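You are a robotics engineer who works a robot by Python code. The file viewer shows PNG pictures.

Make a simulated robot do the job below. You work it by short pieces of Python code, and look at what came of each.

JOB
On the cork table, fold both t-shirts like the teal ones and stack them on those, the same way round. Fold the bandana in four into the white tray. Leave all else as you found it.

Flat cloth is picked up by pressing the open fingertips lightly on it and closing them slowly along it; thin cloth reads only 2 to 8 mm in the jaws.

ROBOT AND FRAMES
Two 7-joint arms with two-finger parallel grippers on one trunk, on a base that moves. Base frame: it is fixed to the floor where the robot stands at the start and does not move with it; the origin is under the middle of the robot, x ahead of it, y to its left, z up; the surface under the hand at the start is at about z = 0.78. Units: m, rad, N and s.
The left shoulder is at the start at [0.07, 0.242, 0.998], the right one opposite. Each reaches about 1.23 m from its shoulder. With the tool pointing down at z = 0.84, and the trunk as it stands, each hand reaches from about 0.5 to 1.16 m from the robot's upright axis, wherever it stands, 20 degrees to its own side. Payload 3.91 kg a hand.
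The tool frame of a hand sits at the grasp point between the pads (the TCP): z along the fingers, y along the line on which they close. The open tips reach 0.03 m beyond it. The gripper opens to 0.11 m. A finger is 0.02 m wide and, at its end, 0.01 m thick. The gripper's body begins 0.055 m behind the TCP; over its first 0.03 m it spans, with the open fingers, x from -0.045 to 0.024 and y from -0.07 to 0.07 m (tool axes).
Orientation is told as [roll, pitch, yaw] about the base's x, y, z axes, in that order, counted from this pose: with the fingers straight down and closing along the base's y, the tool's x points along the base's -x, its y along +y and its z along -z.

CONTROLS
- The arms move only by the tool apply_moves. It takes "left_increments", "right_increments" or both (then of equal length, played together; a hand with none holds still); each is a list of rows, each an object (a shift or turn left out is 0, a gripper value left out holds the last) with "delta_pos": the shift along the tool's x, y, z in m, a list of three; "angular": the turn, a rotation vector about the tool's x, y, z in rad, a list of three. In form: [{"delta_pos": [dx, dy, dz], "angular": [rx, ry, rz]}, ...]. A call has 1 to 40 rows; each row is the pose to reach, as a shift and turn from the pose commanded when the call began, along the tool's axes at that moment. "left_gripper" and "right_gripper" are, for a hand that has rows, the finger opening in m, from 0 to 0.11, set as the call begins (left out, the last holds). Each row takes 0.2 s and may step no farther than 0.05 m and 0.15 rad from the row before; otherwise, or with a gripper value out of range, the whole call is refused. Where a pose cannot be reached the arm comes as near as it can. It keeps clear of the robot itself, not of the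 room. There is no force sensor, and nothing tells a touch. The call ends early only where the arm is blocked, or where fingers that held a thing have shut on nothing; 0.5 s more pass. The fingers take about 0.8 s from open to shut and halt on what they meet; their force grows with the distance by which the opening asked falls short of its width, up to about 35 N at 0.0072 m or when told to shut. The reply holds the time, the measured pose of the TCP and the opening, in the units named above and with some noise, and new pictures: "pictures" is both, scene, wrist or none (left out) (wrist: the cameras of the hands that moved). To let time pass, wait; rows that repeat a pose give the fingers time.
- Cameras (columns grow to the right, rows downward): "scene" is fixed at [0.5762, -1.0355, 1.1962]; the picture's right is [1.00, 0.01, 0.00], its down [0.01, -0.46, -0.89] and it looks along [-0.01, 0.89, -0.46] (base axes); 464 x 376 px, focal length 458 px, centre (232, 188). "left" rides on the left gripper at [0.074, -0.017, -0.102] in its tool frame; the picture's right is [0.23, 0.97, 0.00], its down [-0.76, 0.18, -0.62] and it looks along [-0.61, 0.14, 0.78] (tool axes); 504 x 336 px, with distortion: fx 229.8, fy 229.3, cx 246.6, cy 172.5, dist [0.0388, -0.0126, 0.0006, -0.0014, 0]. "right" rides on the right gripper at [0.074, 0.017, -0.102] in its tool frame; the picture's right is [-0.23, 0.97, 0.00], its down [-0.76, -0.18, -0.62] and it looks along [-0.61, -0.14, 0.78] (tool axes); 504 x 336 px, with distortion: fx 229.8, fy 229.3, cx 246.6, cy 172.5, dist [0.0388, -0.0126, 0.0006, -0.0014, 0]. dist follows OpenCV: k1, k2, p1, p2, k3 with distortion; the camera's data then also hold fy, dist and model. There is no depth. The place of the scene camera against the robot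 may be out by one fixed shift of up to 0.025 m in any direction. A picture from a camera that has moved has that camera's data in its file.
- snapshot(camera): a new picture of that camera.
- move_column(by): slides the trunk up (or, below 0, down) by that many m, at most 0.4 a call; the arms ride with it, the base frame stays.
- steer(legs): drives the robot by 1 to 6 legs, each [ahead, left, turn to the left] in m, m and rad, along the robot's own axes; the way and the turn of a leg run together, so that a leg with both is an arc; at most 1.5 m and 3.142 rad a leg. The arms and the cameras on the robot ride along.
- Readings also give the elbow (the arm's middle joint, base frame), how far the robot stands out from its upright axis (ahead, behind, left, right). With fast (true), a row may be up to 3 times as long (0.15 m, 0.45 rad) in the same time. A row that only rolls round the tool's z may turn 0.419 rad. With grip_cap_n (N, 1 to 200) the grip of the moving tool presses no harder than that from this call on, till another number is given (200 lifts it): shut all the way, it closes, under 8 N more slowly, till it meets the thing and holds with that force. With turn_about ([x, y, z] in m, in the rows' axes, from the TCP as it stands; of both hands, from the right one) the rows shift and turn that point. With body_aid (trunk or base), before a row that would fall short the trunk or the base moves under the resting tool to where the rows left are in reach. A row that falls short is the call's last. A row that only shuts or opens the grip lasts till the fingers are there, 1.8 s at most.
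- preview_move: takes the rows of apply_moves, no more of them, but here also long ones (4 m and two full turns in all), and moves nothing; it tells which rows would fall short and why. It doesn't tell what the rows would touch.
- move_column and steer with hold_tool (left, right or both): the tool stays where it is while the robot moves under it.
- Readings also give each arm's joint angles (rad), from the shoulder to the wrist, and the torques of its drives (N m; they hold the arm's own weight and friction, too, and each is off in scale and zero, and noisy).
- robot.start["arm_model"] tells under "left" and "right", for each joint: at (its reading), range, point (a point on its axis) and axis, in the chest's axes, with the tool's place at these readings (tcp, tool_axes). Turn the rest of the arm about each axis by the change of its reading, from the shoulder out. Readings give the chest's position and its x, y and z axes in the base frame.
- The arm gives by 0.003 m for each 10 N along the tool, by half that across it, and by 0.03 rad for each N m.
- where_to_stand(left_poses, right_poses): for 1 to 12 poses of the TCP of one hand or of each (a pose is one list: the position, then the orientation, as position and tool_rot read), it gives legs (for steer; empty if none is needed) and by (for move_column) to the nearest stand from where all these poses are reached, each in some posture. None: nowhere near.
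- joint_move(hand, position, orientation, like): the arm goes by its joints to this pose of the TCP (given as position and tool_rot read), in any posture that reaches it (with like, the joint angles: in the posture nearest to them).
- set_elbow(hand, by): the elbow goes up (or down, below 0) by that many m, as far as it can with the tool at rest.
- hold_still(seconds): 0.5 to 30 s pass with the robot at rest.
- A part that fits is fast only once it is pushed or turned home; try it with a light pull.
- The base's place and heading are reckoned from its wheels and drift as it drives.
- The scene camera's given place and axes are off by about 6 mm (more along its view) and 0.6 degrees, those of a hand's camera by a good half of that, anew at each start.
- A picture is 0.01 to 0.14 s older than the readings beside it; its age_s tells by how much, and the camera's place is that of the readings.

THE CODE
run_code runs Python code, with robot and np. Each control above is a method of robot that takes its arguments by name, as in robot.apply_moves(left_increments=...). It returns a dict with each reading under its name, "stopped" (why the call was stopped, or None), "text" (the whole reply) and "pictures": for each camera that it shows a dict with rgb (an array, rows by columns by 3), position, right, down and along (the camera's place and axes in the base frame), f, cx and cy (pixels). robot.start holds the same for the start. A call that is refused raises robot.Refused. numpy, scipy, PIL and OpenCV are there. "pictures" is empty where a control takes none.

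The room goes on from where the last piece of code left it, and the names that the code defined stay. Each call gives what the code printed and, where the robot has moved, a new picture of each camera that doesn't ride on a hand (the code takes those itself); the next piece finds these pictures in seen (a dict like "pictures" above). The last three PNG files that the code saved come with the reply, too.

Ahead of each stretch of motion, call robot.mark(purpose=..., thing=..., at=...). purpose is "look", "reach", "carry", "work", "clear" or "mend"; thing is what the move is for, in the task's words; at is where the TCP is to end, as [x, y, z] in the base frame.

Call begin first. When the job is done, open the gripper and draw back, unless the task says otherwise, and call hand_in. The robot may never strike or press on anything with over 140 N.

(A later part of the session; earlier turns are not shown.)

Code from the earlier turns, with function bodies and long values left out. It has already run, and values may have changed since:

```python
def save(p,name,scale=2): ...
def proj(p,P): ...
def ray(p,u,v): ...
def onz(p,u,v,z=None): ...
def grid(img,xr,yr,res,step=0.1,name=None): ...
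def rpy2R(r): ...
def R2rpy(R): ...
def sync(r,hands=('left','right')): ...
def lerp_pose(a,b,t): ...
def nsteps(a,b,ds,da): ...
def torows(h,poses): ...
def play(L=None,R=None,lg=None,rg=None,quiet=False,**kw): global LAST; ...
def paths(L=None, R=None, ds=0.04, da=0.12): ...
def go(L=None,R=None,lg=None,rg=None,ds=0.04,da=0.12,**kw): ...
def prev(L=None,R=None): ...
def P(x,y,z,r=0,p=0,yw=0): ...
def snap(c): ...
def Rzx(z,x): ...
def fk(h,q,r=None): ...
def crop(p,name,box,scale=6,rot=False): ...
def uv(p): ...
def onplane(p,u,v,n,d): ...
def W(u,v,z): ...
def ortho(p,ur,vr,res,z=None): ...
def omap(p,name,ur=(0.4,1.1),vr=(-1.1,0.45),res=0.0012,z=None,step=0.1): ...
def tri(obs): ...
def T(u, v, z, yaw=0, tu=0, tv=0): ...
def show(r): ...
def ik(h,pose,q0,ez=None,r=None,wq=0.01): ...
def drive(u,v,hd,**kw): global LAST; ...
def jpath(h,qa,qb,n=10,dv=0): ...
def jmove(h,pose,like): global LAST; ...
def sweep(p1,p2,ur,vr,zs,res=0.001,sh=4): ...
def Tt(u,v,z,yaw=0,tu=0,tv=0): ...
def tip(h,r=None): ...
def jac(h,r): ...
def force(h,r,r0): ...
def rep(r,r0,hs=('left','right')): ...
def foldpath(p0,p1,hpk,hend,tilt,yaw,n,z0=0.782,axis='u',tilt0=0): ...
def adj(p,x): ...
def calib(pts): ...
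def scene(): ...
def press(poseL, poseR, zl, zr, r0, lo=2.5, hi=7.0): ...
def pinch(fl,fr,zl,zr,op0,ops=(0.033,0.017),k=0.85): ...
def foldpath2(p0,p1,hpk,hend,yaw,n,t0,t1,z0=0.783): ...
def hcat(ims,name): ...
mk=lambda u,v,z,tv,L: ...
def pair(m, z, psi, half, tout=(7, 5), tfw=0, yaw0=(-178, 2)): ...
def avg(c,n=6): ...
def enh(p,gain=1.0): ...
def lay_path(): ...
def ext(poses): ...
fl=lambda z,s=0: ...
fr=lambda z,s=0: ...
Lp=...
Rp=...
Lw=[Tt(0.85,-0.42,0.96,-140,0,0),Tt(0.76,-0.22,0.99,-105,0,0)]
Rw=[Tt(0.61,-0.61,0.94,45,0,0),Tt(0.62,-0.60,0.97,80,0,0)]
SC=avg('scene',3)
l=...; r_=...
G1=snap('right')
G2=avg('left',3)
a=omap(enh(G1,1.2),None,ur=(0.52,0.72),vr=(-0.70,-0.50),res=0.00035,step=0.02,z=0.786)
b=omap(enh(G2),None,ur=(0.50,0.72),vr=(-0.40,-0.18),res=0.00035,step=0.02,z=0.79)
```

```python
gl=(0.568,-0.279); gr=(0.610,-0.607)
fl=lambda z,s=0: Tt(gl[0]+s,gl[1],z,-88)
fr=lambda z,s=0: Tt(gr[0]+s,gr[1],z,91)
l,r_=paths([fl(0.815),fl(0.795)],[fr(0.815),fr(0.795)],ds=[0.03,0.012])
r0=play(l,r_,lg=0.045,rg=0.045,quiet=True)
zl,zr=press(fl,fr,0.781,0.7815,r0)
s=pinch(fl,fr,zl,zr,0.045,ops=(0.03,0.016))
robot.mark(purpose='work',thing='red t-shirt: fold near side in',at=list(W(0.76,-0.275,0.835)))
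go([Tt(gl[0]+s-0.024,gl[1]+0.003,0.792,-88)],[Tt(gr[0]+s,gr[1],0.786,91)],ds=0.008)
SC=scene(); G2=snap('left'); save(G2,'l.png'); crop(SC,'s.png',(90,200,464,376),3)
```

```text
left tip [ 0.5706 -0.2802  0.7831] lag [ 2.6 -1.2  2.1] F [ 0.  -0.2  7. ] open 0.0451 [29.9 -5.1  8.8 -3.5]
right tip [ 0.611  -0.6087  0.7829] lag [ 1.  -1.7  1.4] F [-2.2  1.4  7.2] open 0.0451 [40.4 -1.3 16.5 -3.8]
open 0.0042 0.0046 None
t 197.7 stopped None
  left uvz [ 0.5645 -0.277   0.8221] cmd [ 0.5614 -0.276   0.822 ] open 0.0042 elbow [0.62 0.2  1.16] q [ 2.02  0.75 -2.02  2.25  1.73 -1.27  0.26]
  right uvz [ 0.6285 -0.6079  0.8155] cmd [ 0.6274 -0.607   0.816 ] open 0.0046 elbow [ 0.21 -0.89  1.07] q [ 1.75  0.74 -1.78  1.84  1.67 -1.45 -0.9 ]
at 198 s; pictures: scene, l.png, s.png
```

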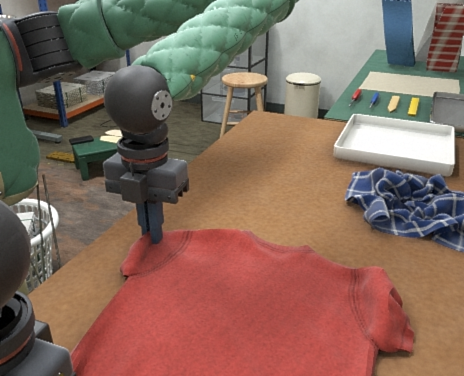

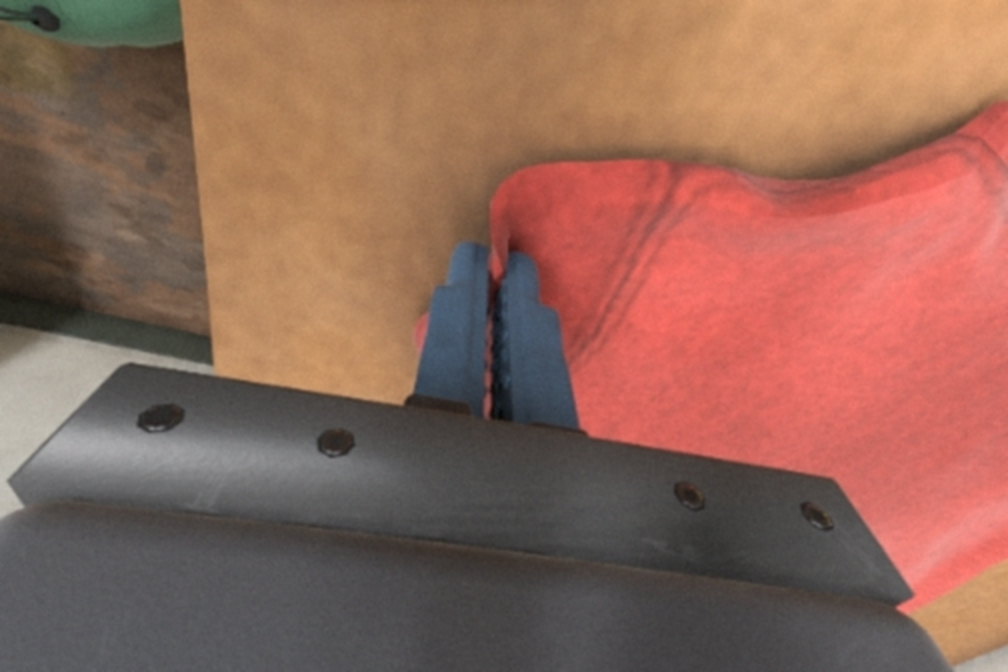

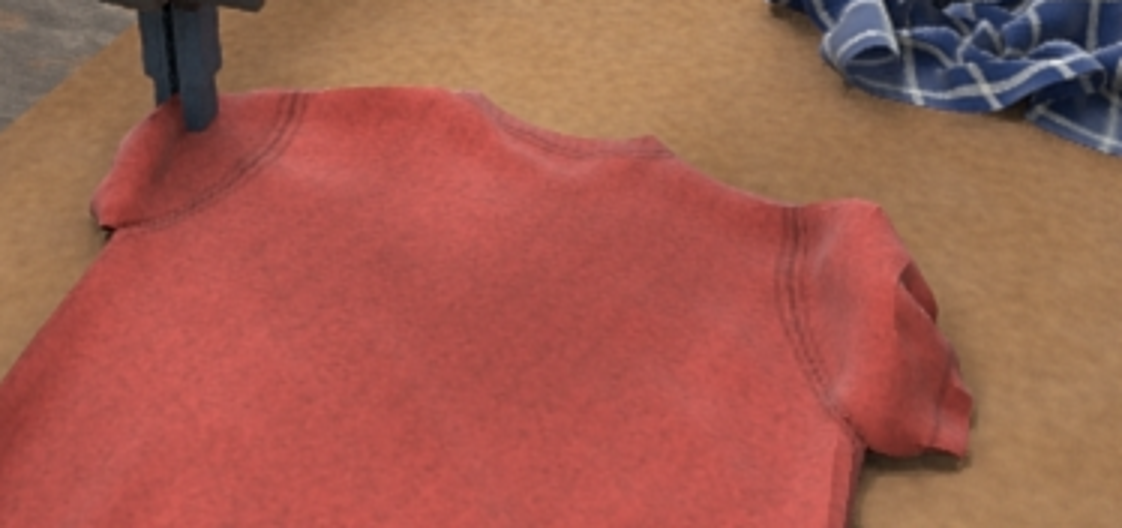

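```python
Lp=foldpath((gl[0]+s-0.024,gl[1]+0.003),(0.747,-0.270),0.072,0.018,30,-88,14,z0=0.790)
Rp=foldpath((gr[0]+s,gr[1]),(0.712,-0.604),0.033,0.019,30,91,14,z0=0.785)
prev(Lp,Rp); play(Lp,Rp)
G1=snap('right'); G2=snap('left'); SC=scene()
a=omap(G1,None,ur=(0.6,0.95),vr=(-0.70,-0.4),res=0.0006,step=0.02,z=0.79)
b=omap(G2,None,ur=(0.6,0.95),vr=(-0.5,-0.15),res=0.0006,step=0.02,z=0.79)
hcat([b,a],'o.png'); save(SC,'s.png')
```

```text
every row is in reach
t 201.7 stopped None
  left uvz [ 0.7646 -0.2701  0.8338] cmd [ 0.762  -0.2695  0.834 ] open 0.0038 elbow [0.64 0.19 1.1 ] q [ 1.85  0.74 -1.95  1.63  2.25 -1.55 -0.37]
  right uvz [ 0.7277 -0.6042  0.8298] cmd [ 0.727  -0.6035  0.83  ] open 0.0042 elbow [ 0.35 -0.77  1.1 ] q [ 1.8   0.39 -1.95  1.29  2.06 -1.83 -1.14]
at 202 s; pictures: scene, o.png, s.png
```

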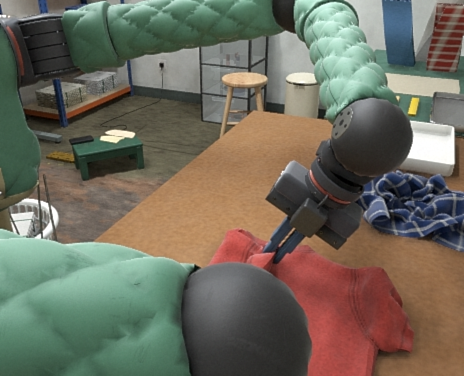

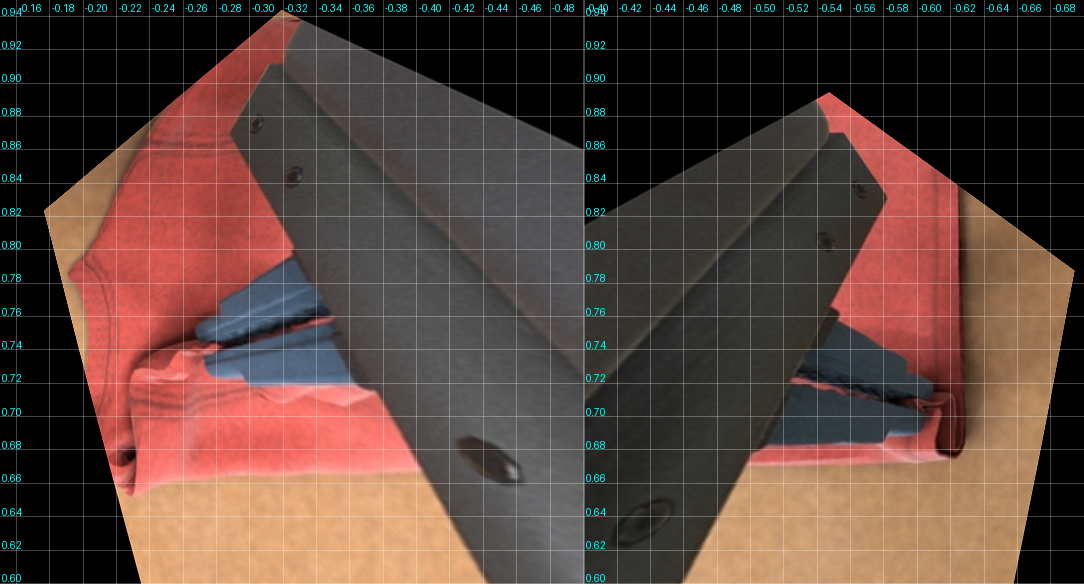

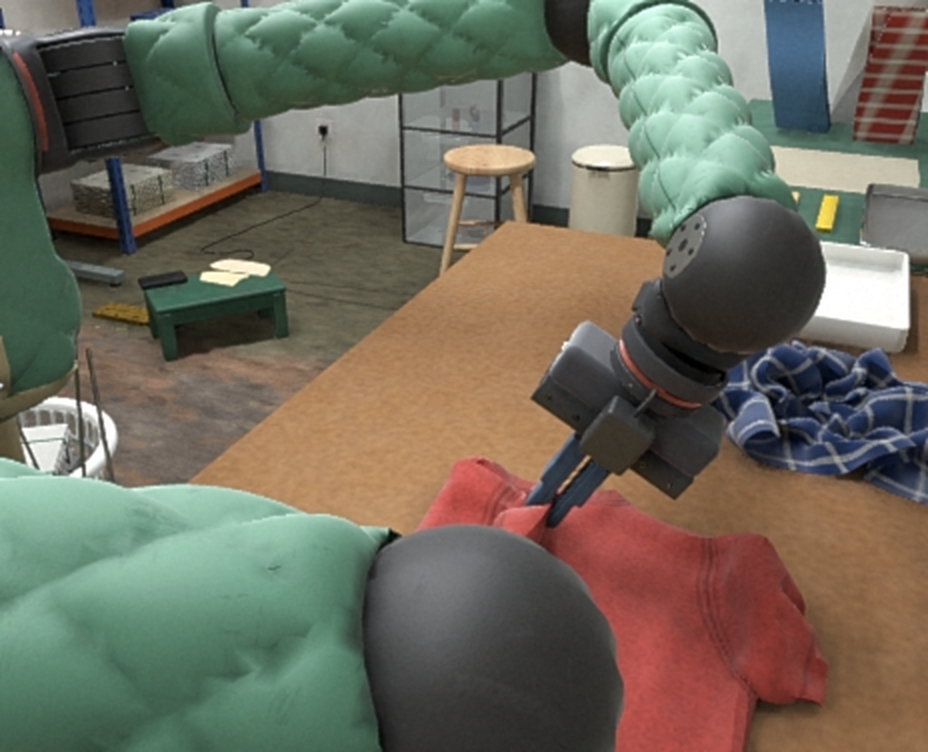

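```python
robot.mark(purpose='clear',thing='red t-shirt',at=list(W(0.80,-0.27,0.88)))
play([Tt(0.749,-0.27,0.809,-88,-30)]*2+[Tt(0.764,-0.27,0.813,-88,-30),Tt(0.785,-0.27,0.826,-88,-28),Tt(0.805,-0.27,0.85,-88,-22)],
       [Tt(0.714,-0.604,0.806,91,-30)]*2+[Tt(0.729,-0.604,0.812,91,-30),Tt(0.749,-0.604,0.825,91,-28),Tt(0.772,-0.604,0.85,91,-22)],lg=0.03,rg=0.03,quiet=True)
robot.mark(purpose='reach',thing='red t-shirt far sleeve and hem corner',at=list(W(0.905,-0.275,0.88)))
l,r_=paths([Tt(0.85,-0.265,0.875,-88,-8),Tt(0.90,-0.27,0.86,-88,0)],[Tt(0.83,-0.606,0.875,91,-8),Tt(0.90,-0.606,0.86,91)],da=0.14)
prev(l,r_); play(l,r_,lg=0.045,rg=0.045)
G1=snap('right'); G2=avg('left',3)
a=omap(enh(G1,1.2),None,ur=(0.64,0.98),vr=(-0.68,-0.45),res=0.00045,step=0.02,z=0.786)
b=omap(enh(G2),None,ur=(0.64,0.98),vr=(-0.42,-0.16),res=0.00045,step=0.02,z=0.79)
hcat([b,a],'o.png'); save(G2,'l.png')
```

```text
every row is in reach
t 205.2 stopped None
  left uvz [ 0.9031 -0.2711  0.889 ] cmd [ 0.9  -0.27  0.89] open 0.0451 elbow [0.64 0.16 1.14] q [ 1.95  0.68 -1.98  1.49  1.87 -1.43 -0.42]
  right uvz [ 0.9019 -0.607   0.8885] cmd [ 0.9   -0.606  0.89 ] open 0.0451 elbow [ 0.4  -0.71  1.11] q [ 1.81  0.24 -1.87  0.96  1.89 -1.5  -1.31]
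at 205 s; pictures: scene, o.png, l.png
```

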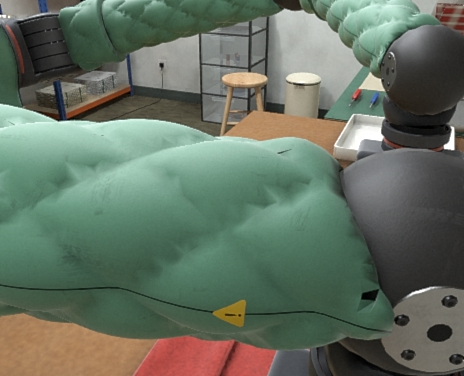

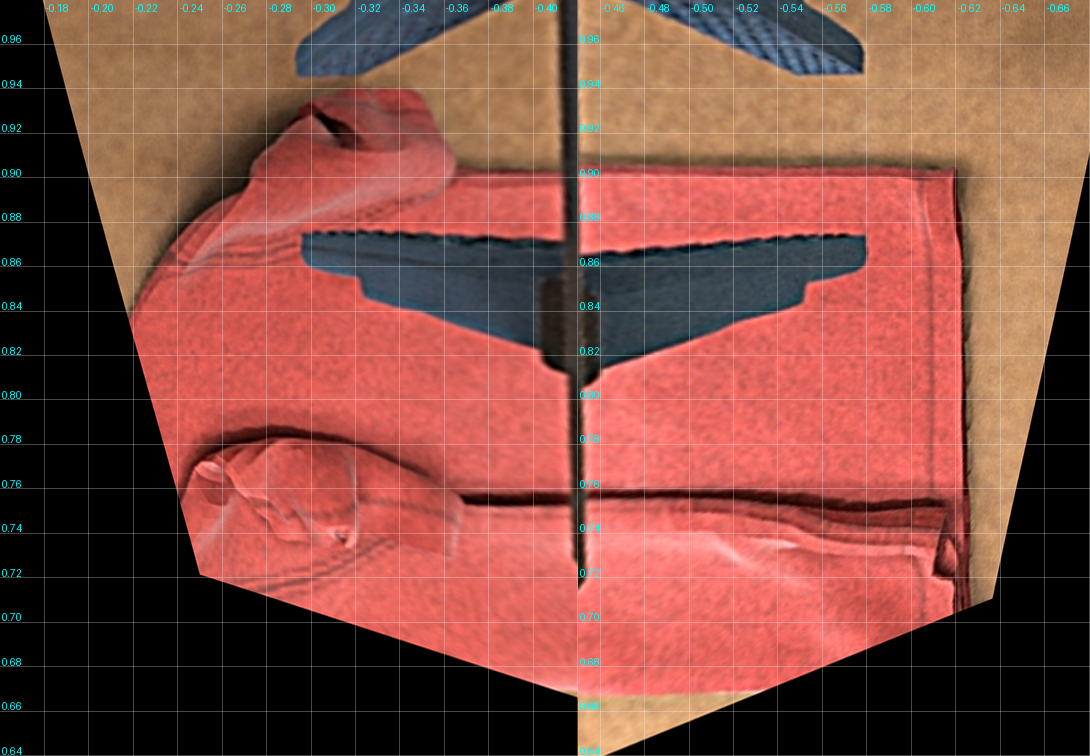

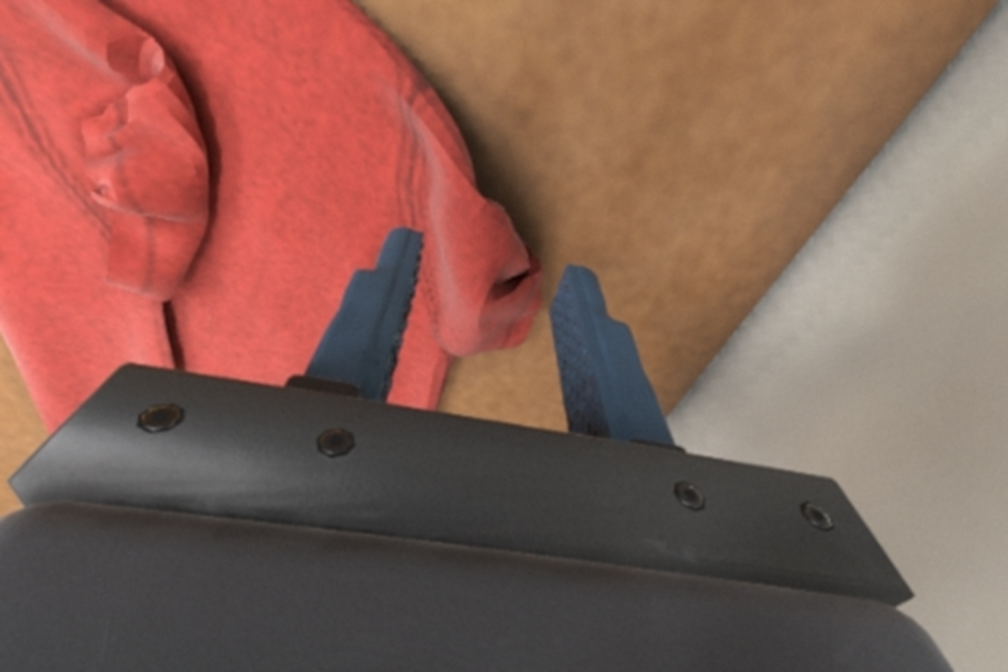

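```python
gl=(0.9165,-0.294); gr=(0.8855,-0.603)
fl=lambda z,s=0: Tt(gl[0]-s,gl[1],z,-95)
fr=lambda z,s=0: Tt(gr[0]-s,gr[1],z,91)
l,r_=paths([fl(0.825),fl(0.797)],[fr(0.815),fr(0.795)],ds=[0.03,0.012]); print(ext(l))
r0=play(l,r_,lg=0.045,rg=0.04,quiet=True)
gr=(0.8875,-0.603)
zl,zr=press(fl,fr,0.7815,0.782,r0)
G1=snap('right'); G2=snap('left')
crop(G1,'r.png',(150,60,360,200),4); crop(G2,'l.png',(150,60,360,200),4)
```

```text
umax 0.997 vmin -0.356 zmin 0.882 ztop(shelf) 1.125
left tip [ 0.9188 -0.2952  0.7835] lag [ 2.3 -1.2  2. ] F [0.3 0.3 3.4] open 0.0451 [43.4 -4.2 11.5 -4.6]
right tip [ 0.8882 -0.6036  0.7828] lag [ 0.7 -0.6  0.8] F [ 0.1 -0.6  2.8] open 0.0403 [58.3 -0.2 13.5 -5.2]
at 208 s; pictures: scene, r.png, l.png
```

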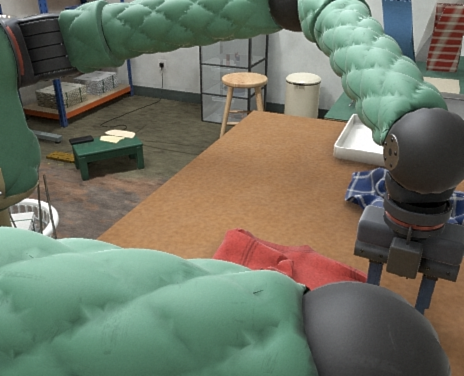

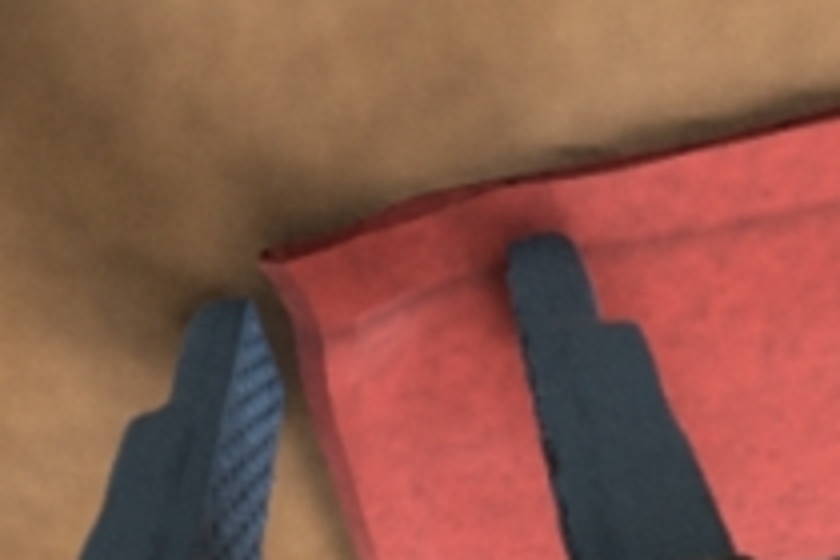

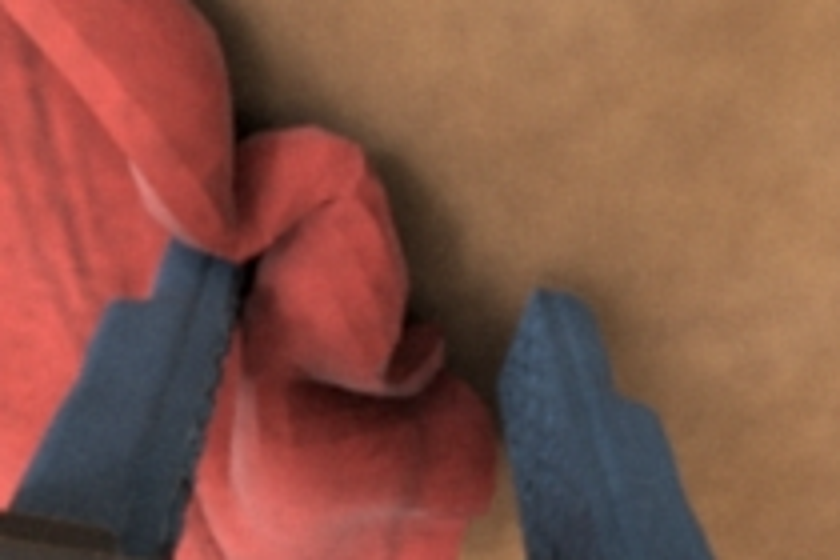

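```python
zr-=0.0003
go([fl(zl,0.006)],[fr(zr,0.0055)],lg=0.03,rg=0.027,quiet=True)
go([fl(zl,0.011)],[fr(zr,0.011)],lg=0.017,rg=0.014,quiet=True)
r=play([fl(zl,0.016)]*2,[fr(zr,0.015)]*2,lg=0,rg=0,quiet=True); print(r['left_opening'],r['right_opening'])
robot.mark(purpose='work',thing='red t-shirt: fold far side in',at=list(W(0.74,-0.29,0.84)))
go([Tt(0.928,-0.292,0.80,-92)],[Tt(gr[0]-0.015,gr[1],0.786,91)],ds=0.009)
G2=snap('left'); save(G2,'l.png')
omap(enh(G2),'o.png',ur=(0.7,0.98),vr=(-0.42,-0.16),res=0.00045,step=0.02,z=0.79)
```

```text
0.0053 0.0035
t 212.0 stopped None
  left uvz [ 0.9305 -0.2923  0.83  ] cmd [ 0.928 -0.292  0.83 ] open 0.0053 elbow [0.65 0.13 1.12] q [ 1.87  0.63 -2.    1.4   1.85 -1.37 -0.52]
  right uvz [ 0.8734 -0.6036  0.8152] cmd [ 0.8725 -0.603   0.816 ] open 0.0035 elbow [ 0.39 -0.74  1.08] q [ 1.76  0.3  -1.89  1.1   1.84 -1.42 -1.23]
at 212 s; pictures: scene, l.png, o.png
```

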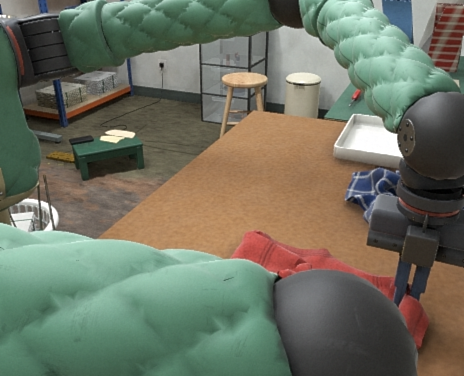

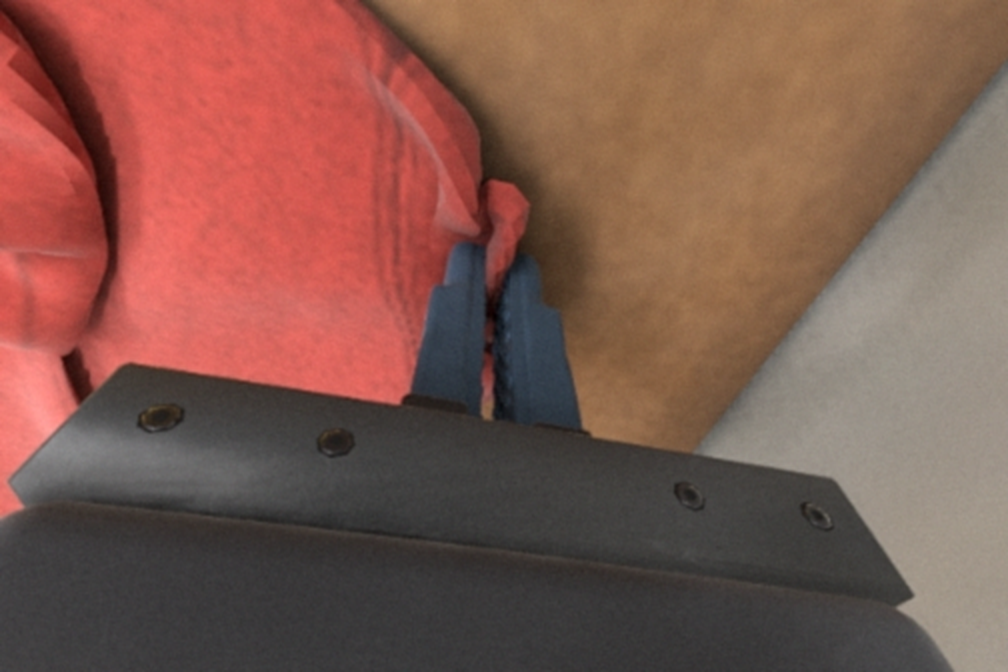

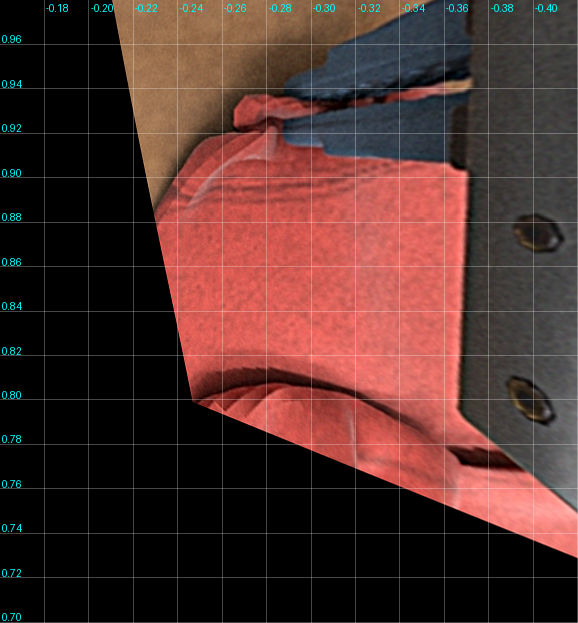

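```python
Lp=foldpath((0.928,-0.292),(0.777,-0.290),0.05,0.02,32,-92,13,z0=0.80)
Rp=foldpath((gr[0]-0.015,gr[1]),(0.812,-0.603),0.026,0.018,32,91,13,z0=0.785)
prev(Lp,Rp); play(Lp,Rp)
G1=snap('right'); G2=snap('left'); SC=scene()
a=omap(G1,None,ur=(0.6,0.95),vr=(-0.70,-0.4),res=0.0006,step=0.02,z=0.79)
b=omap(G2,None,ur=(0.6,0.95),vr=(-0.5,-0.15),res=0.0006,step=0.02,z=0.795)
hcat([b,a],'o.png'); save(SC,'s.png')
omap(SC,'o1.png',ur=(0.55,0.95),vr=(-0.55,-0.05),res=0.0006,step=0.05,z=0.79)
```

```text
every row is in reach
t 215.5 stopped None
  left uvz [ 0.7634 -0.2912  0.8453] cmd [ 0.7611 -0.2898  0.8454] open 0.0053 elbow [0.62 0.19 1.18] q [ 2.05  0.72 -2.12  2.05  1.2  -1.27  0.17]
  right uvz [ 0.7967 -0.6042  0.828 ] cmd [ 0.7961 -0.603   0.8284] open 0.0035 elbow [ 0.27 -0.85  1.11] q [ 1.84  0.6  -1.94  1.67  1.36 -0.91 -0.79]
at 216 s; pictures: scene, o.png, s.png, o1.png
```

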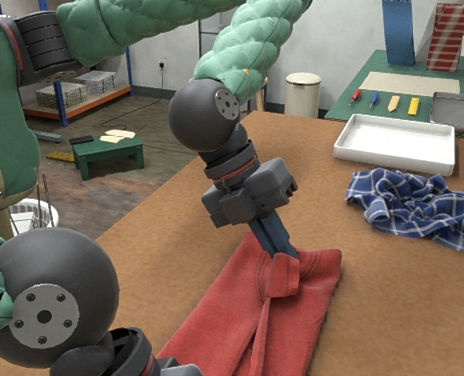

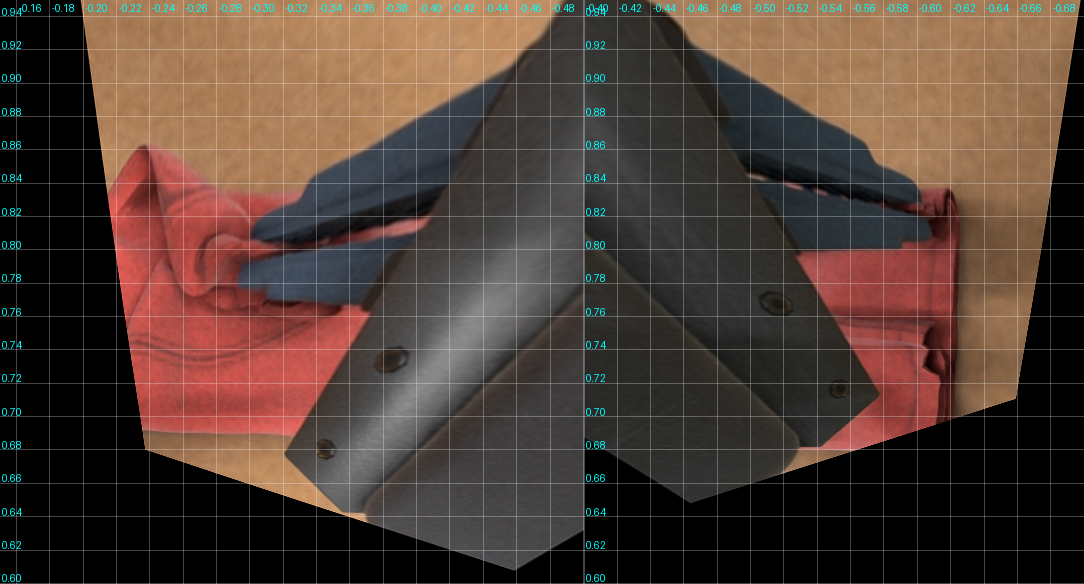

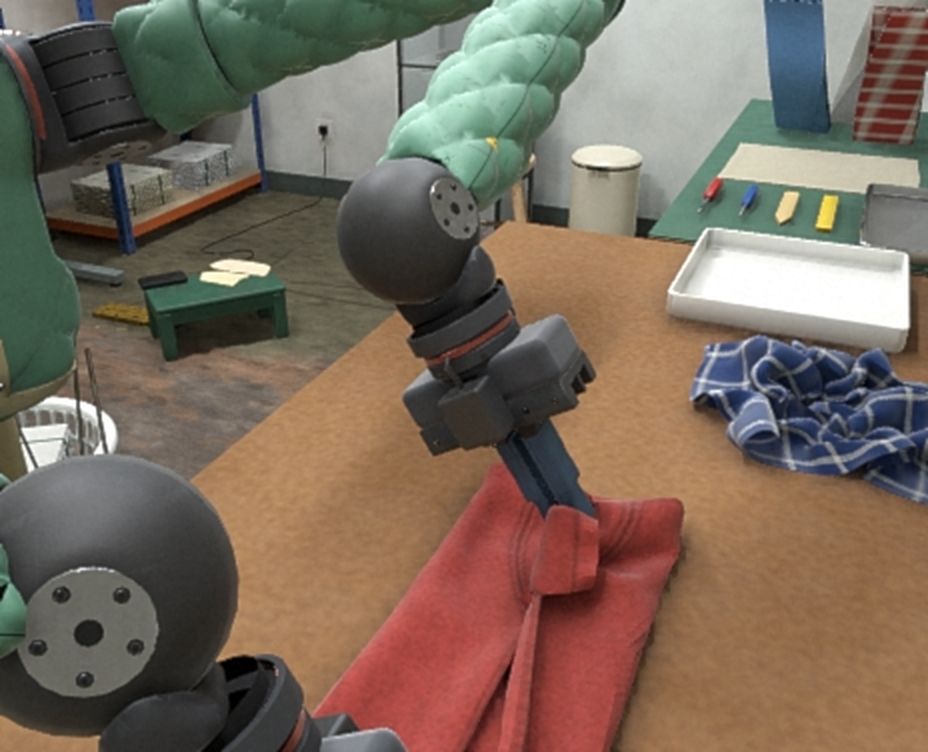

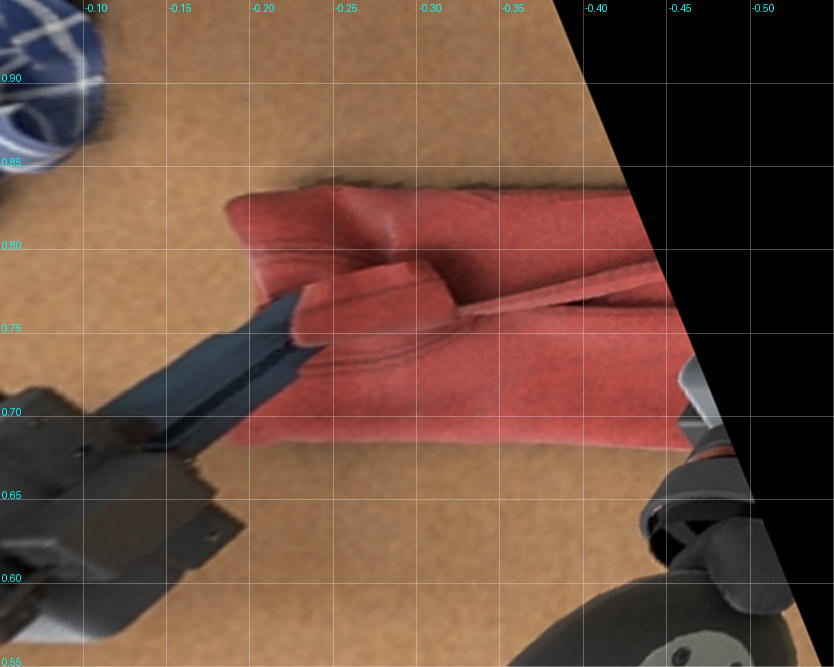

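```python
l,r_=paths([Tt(0.795,-0.29,0.835,-92,26),Tt(0.822,-0.29,0.835,-92,22),Tt(0.805,-0.29,0.812,-92,30)],[Tt(0.825,-0.603,0.812,91,26),Tt(0.843,-0.603,0.812,91,22),Tt(0.830,-0.603,0.799,91,30)],ds=0.012)
play(l,r_)
G1=snap('right'); G2=snap('left'); SC=scene()
a=omap(G1,None,ur=(0.6,0.95),vr=(-0.70,-0.4),res=0.0006,step=0.02,z=0.79)
b=omap(G2,None,ur=(0.6,0.95),vr=(-0.5,-0.15),res=0.0006,step=0.02,z=0.795)
hcat([b,a],'o.png')
omap(SC,'o1.png',ur=(0.55,0.95),vr=(-0.55,-0.05),res=0.0006,step=0.05,z=0.79)
```

```text
t 218.1 stopped None
  left uvz [ 0.7917 -0.2911  0.8374] cmd [ 0.79  -0.29   0.838] open 0.0053 elbow [0.62 0.18 1.17] q [ 2.04  0.71 -2.13  1.98  1.25 -1.24  0.11]
  right uvz [ 0.8158 -0.6044  0.8242] cmd [ 0.815 -0.603  0.825] open 0.0035 elbow [ 0.28 -0.84  1.1 ] q [ 1.83  0.56 -1.94  1.6   1.43 -0.92 -0.85]
at 218 s; pictures: scene, o.png, o1.png
```

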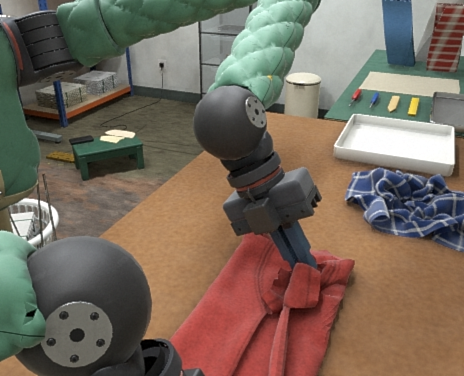

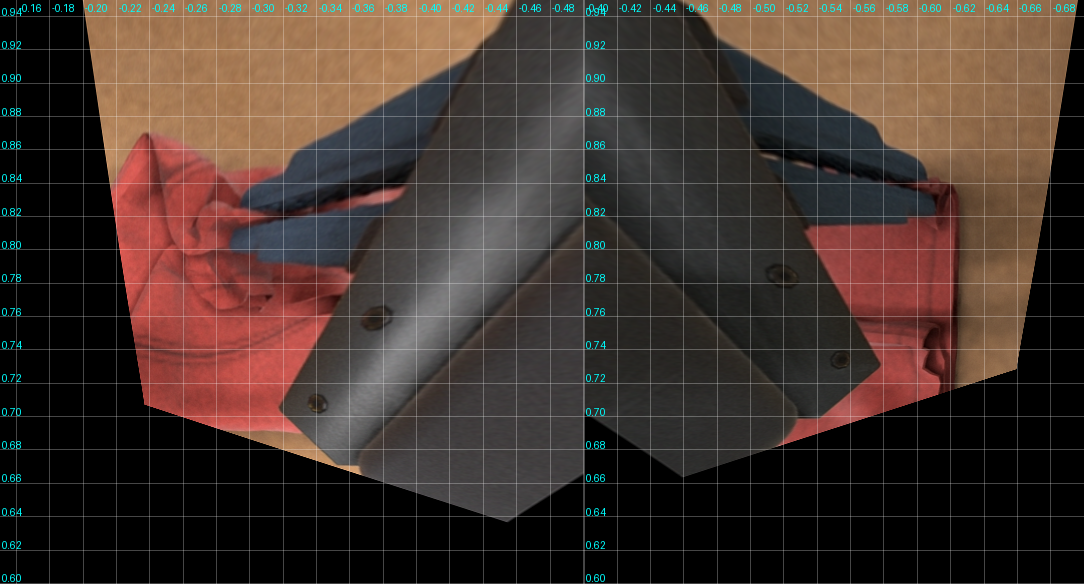

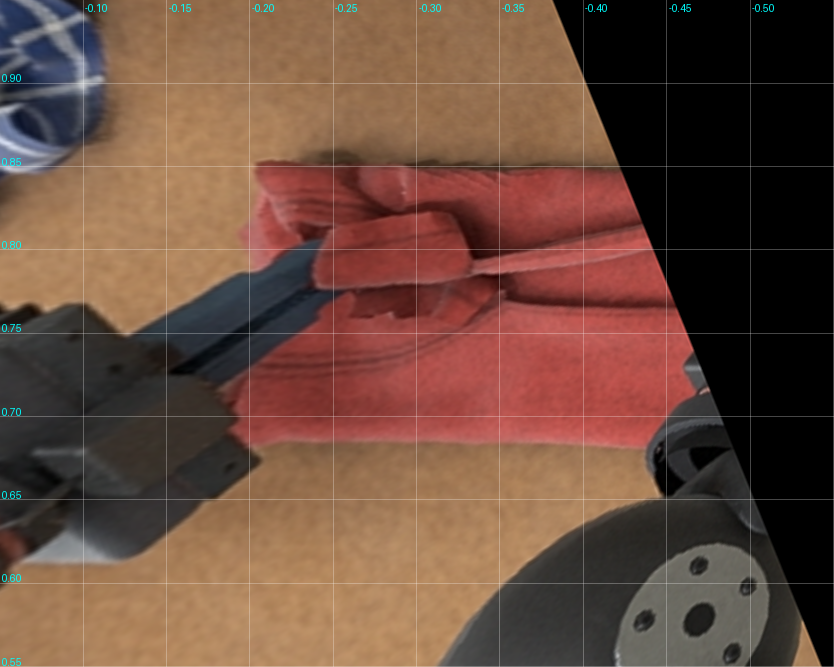

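```python
robot.mark(purpose='clear',thing='red t-shirt',at=list(W(0.72,-0.29,0.89)))
play([Tt(0.802,-0.29,0.815,-92,30)],[Tt(0.820,-0.603,0.802,91,32)],quiet=True)
play([Tt(0.80,-0.29,0.818,-92,30)]*2+[Tt(0.785,-0.29,0.821,-92,32),Tt(0.765,-0.29,0.826,-92,32),Tt(0.745,-0.29,0.835,-92,30),Tt(0.73,-0.288,0.865,-92,22)],
       [Tt(0.818,-0.603,0.803,91,32)]*2+[Tt(0.805,-0.603,0.806,91,32),Tt(0.785,-0.603,0.812,91,32),Tt(0.765,-0.603,0.825,91,28),Tt(0.75,-0.603,0.855,91,22)],lg=0.03,rg=0.028,quiet=True)
Lw=[Tt(0.76,-0.25,0.915,-125,5)]; Rw=[Tt(0.68,-0.49,0.92,48,12)]
l,r_=paths(Lw,Rw,ds=0.045,da=0.14); prev(l,r_)
robot.mark(purpose='reach',thing='red t-shirt shoulders',at=list(W(0.84,-0.22,0.9)))
play(l,r_,lg=0.045,rg=0.045)
SC=avg('scene',3); G1=snap('right'); G2=avg('left',3)
crop(enh(SC),'s.png',(150,200,400,376),4)
omap(enh(G1,1.2),'o1.png',ur=(0.6,0.95),vr=(-0.7,-0.1),res=0.0006,step=0.05,z=0.79)
omap(enh(G2),'o2.png',ur=(0.6,0.95),vr=(-0.7,-0.1),res=0.0006,step=0.05,z=0.79)
```

```text
every row is in reach
t 224.2 stopped None
  left uvz [ 0.7589 -0.2505  0.9445] cmd [ 0.7574 -0.25    0.9449] open 0.0451 elbow [0.6  0.23 1.19] q [ 2.1   0.81 -1.98  1.89  1.82 -1.43 -0.8 ]
  right uvz [ 0.6741 -0.4901  0.9493] cmd [ 0.6738 -0.49    0.9493] open 0.0455 elbow [ 0.26 -0.82  1.21] q [ 2.06  0.55 -1.91  1.84  1.79 -1.26  0.  ]
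at 224 s; pictures: scene, s.png, o1.png, o2.png
```

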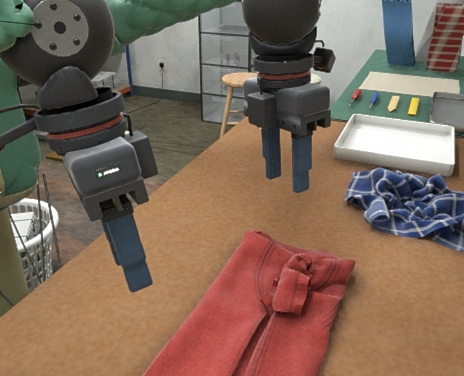

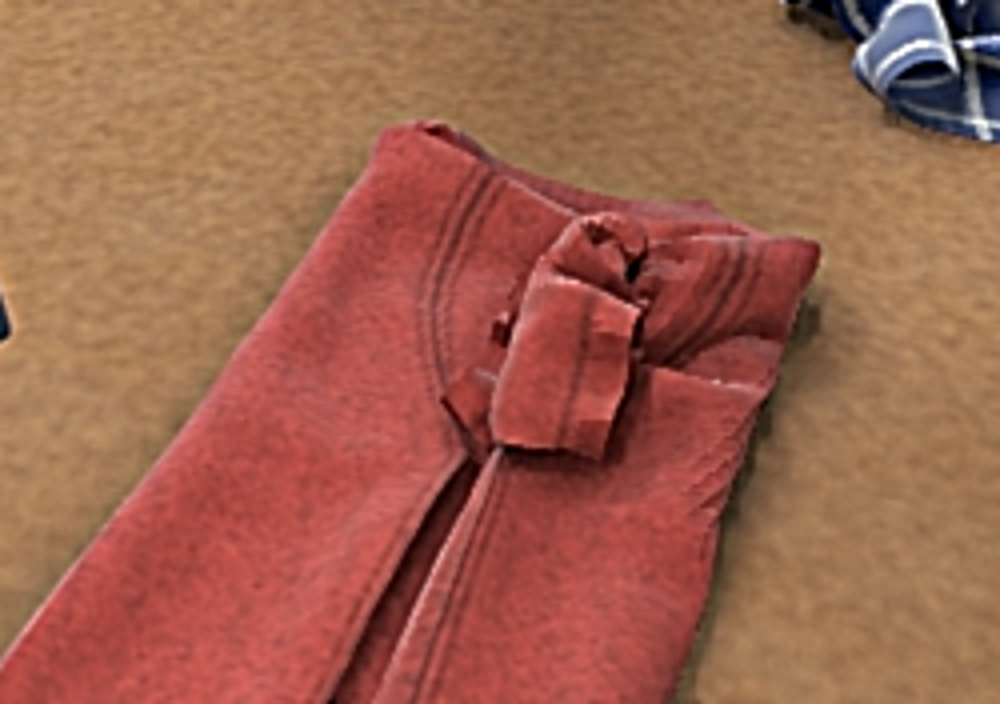

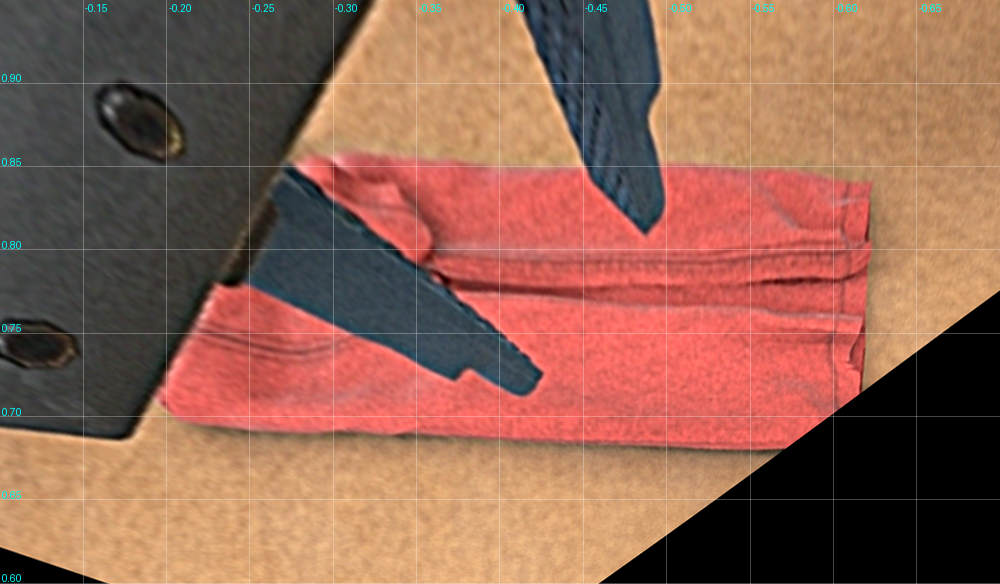

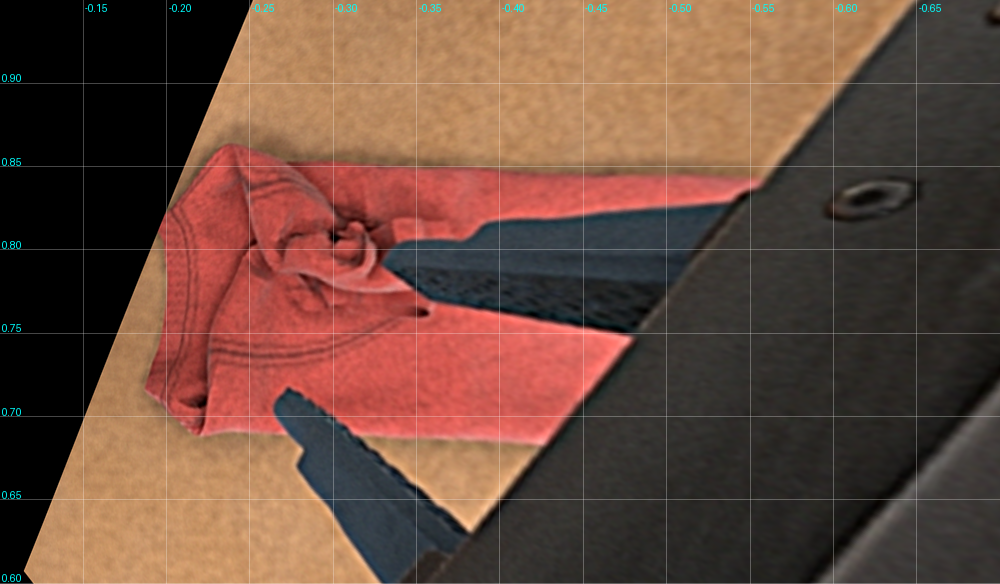

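```python
crop(enh(G1,1.2),'r.png',(200,90,400,230),5); crop(enh(G2),'l.png',(150,40,350,200),5)
print(proj(SC,W(*tip('left'))),proj(SC,W(*tip('right'))))
```

```text
[288.0283981  185.41409829] [129.86570268 275.44011923]
at 224 s; pictures: r.png, l.png
```

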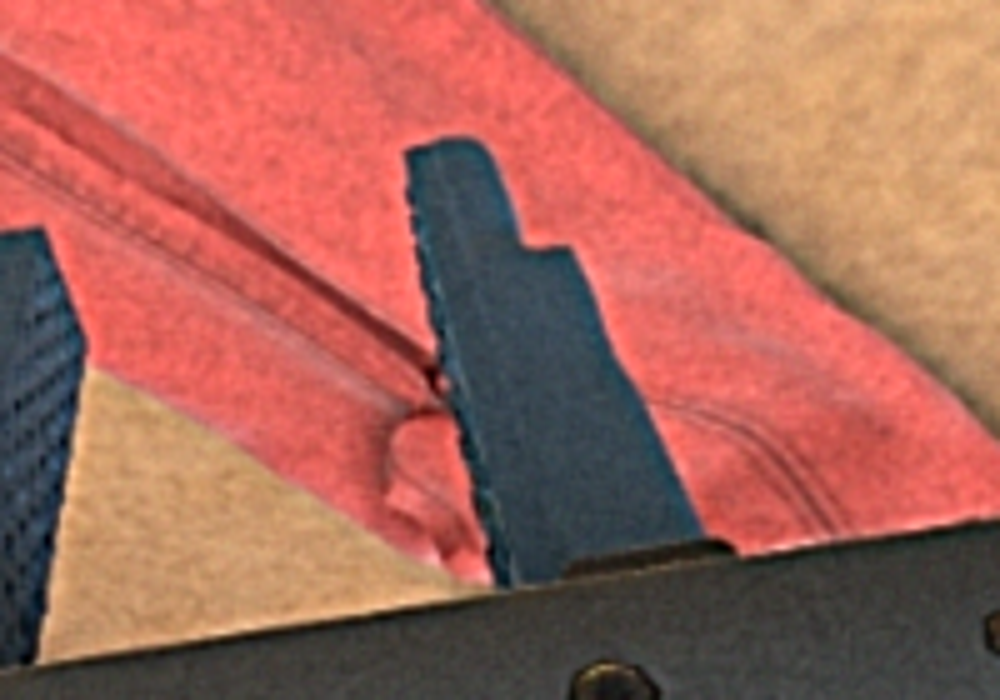

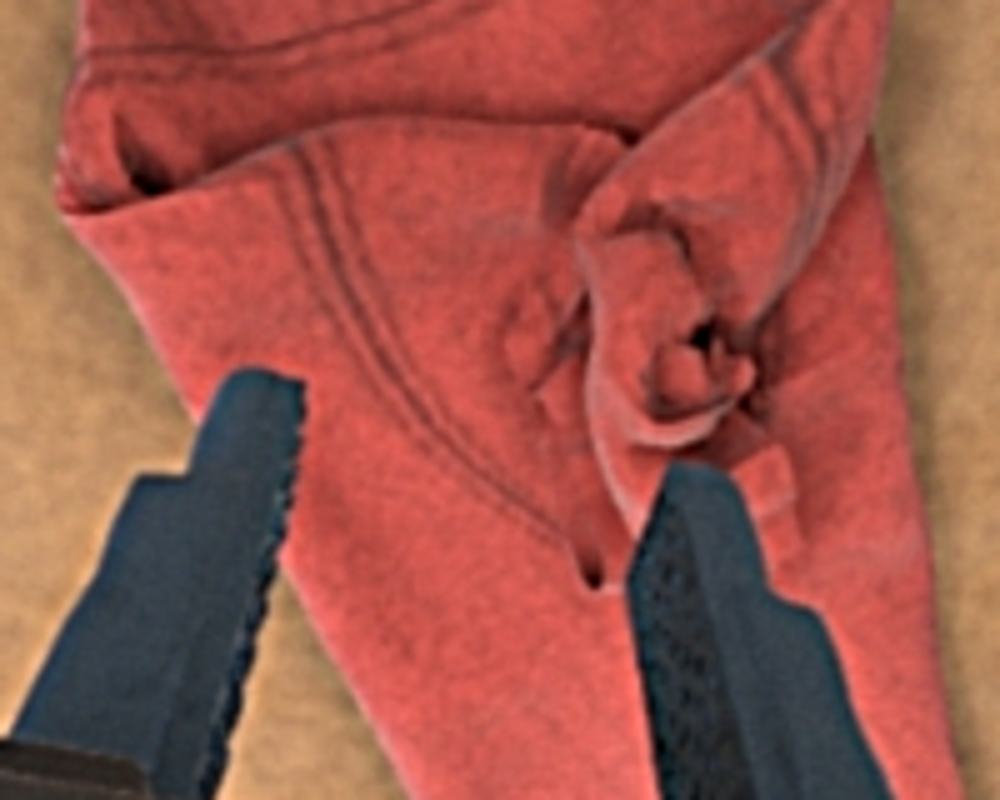

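```python
sc=lambda x,y:(SC,150+x/4,200+y/4)
lf=lambda x,y:(G2,150+x/5,40+y/5)
rt=lambda x,y:(G1,200+x/5,90+y/5)
for n,o in [('cuff upper corner',[sc(641,310),lf(785,447)]),('cuff lower corner',[sc(602,455),rt(387,503)]),('top',[sc(605,220),lf(690,350)]),('armpit',[sc(470,458),lf(595,585),rt(437,383)]),('far shoulder corner',[sc(818,245),(G2,0,0)][:1]*2)][:4]:
    X,e=tri(o); print(n,uv(X).round(3),e)
```

```text
cuff upper corner [ 0.813 -0.314  0.828] [array([0.5, 0. ]), array([-0.5,  0.3])]
cuff lower corner [ 0.814 -0.358  0.812] [array([ 1.3, -3.4]), array([-1. , -2.4])]
top [ 0.796 -0.282  0.835] [array([2.8, 0.2]), array([-3.3,  2.1])]
armpit [ 0.772 -0.361  0.794] [array([-1.6,  0.3]), array([8. , 1.2]), array([ 6.3, -2.1])]
at 224 s; pictures: none, as the robot has not moved
```

```python
vv=-0.308
Lw=[Tt(0.842,vv,0.87,-178,12),Tt(0.842,vv,0.813,-178,18),Tt(0.78,vv,0.812,-178,20),Tt(0.735,vv,0.810,-178,20),Tt(0.72,vv,0.83,-178,15),Tt(0.78,-0.25,0.89,-178,0)]
l,_=paths(L=Lw,ds=[0.04,0.02,0.012,0.012,0.02,0.035],da=0.14); print(len(l),ext(l)); prev(L=l)
robot.mark(purpose='work',thing='red t-shirt: smooth the far sleeve',at=list(Lw[3][0]))
play(L=l,lg=0.028)
SC=avg('scene',3); G2=avg('left',3)
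crop(enh(SC),'s.png',(150,200,400,376),4)
crop(enh(G2),'l.png',(150,0,504,230),3)
```

```text
26 umax 0.939 vmin -0.388 zmin 0.871 ztop(shelf) 1.189
every row is in reach
t 229.8 stopped None
  left uvz [ 0.7814 -0.2505  0.92  ] cmd [ 0.78 -0.25  0.92] open 0.0283 elbow [0.61 0.23 1.16] q [ 2.03  0.8  -1.95  1.81  1.86 -1.46 -1.79]
  right uvz [ 0.6743 -0.4906  0.949 ] cmd [ 0.6738 -0.49    0.9493] open 0.0455 elbow [ 0.25 -0.82  1.21] q [ 2.06  0.55 -1.91  1.84  1.79 -1.26  0.  ]
at 230 s; pictures: scene, s.png, l.png
```

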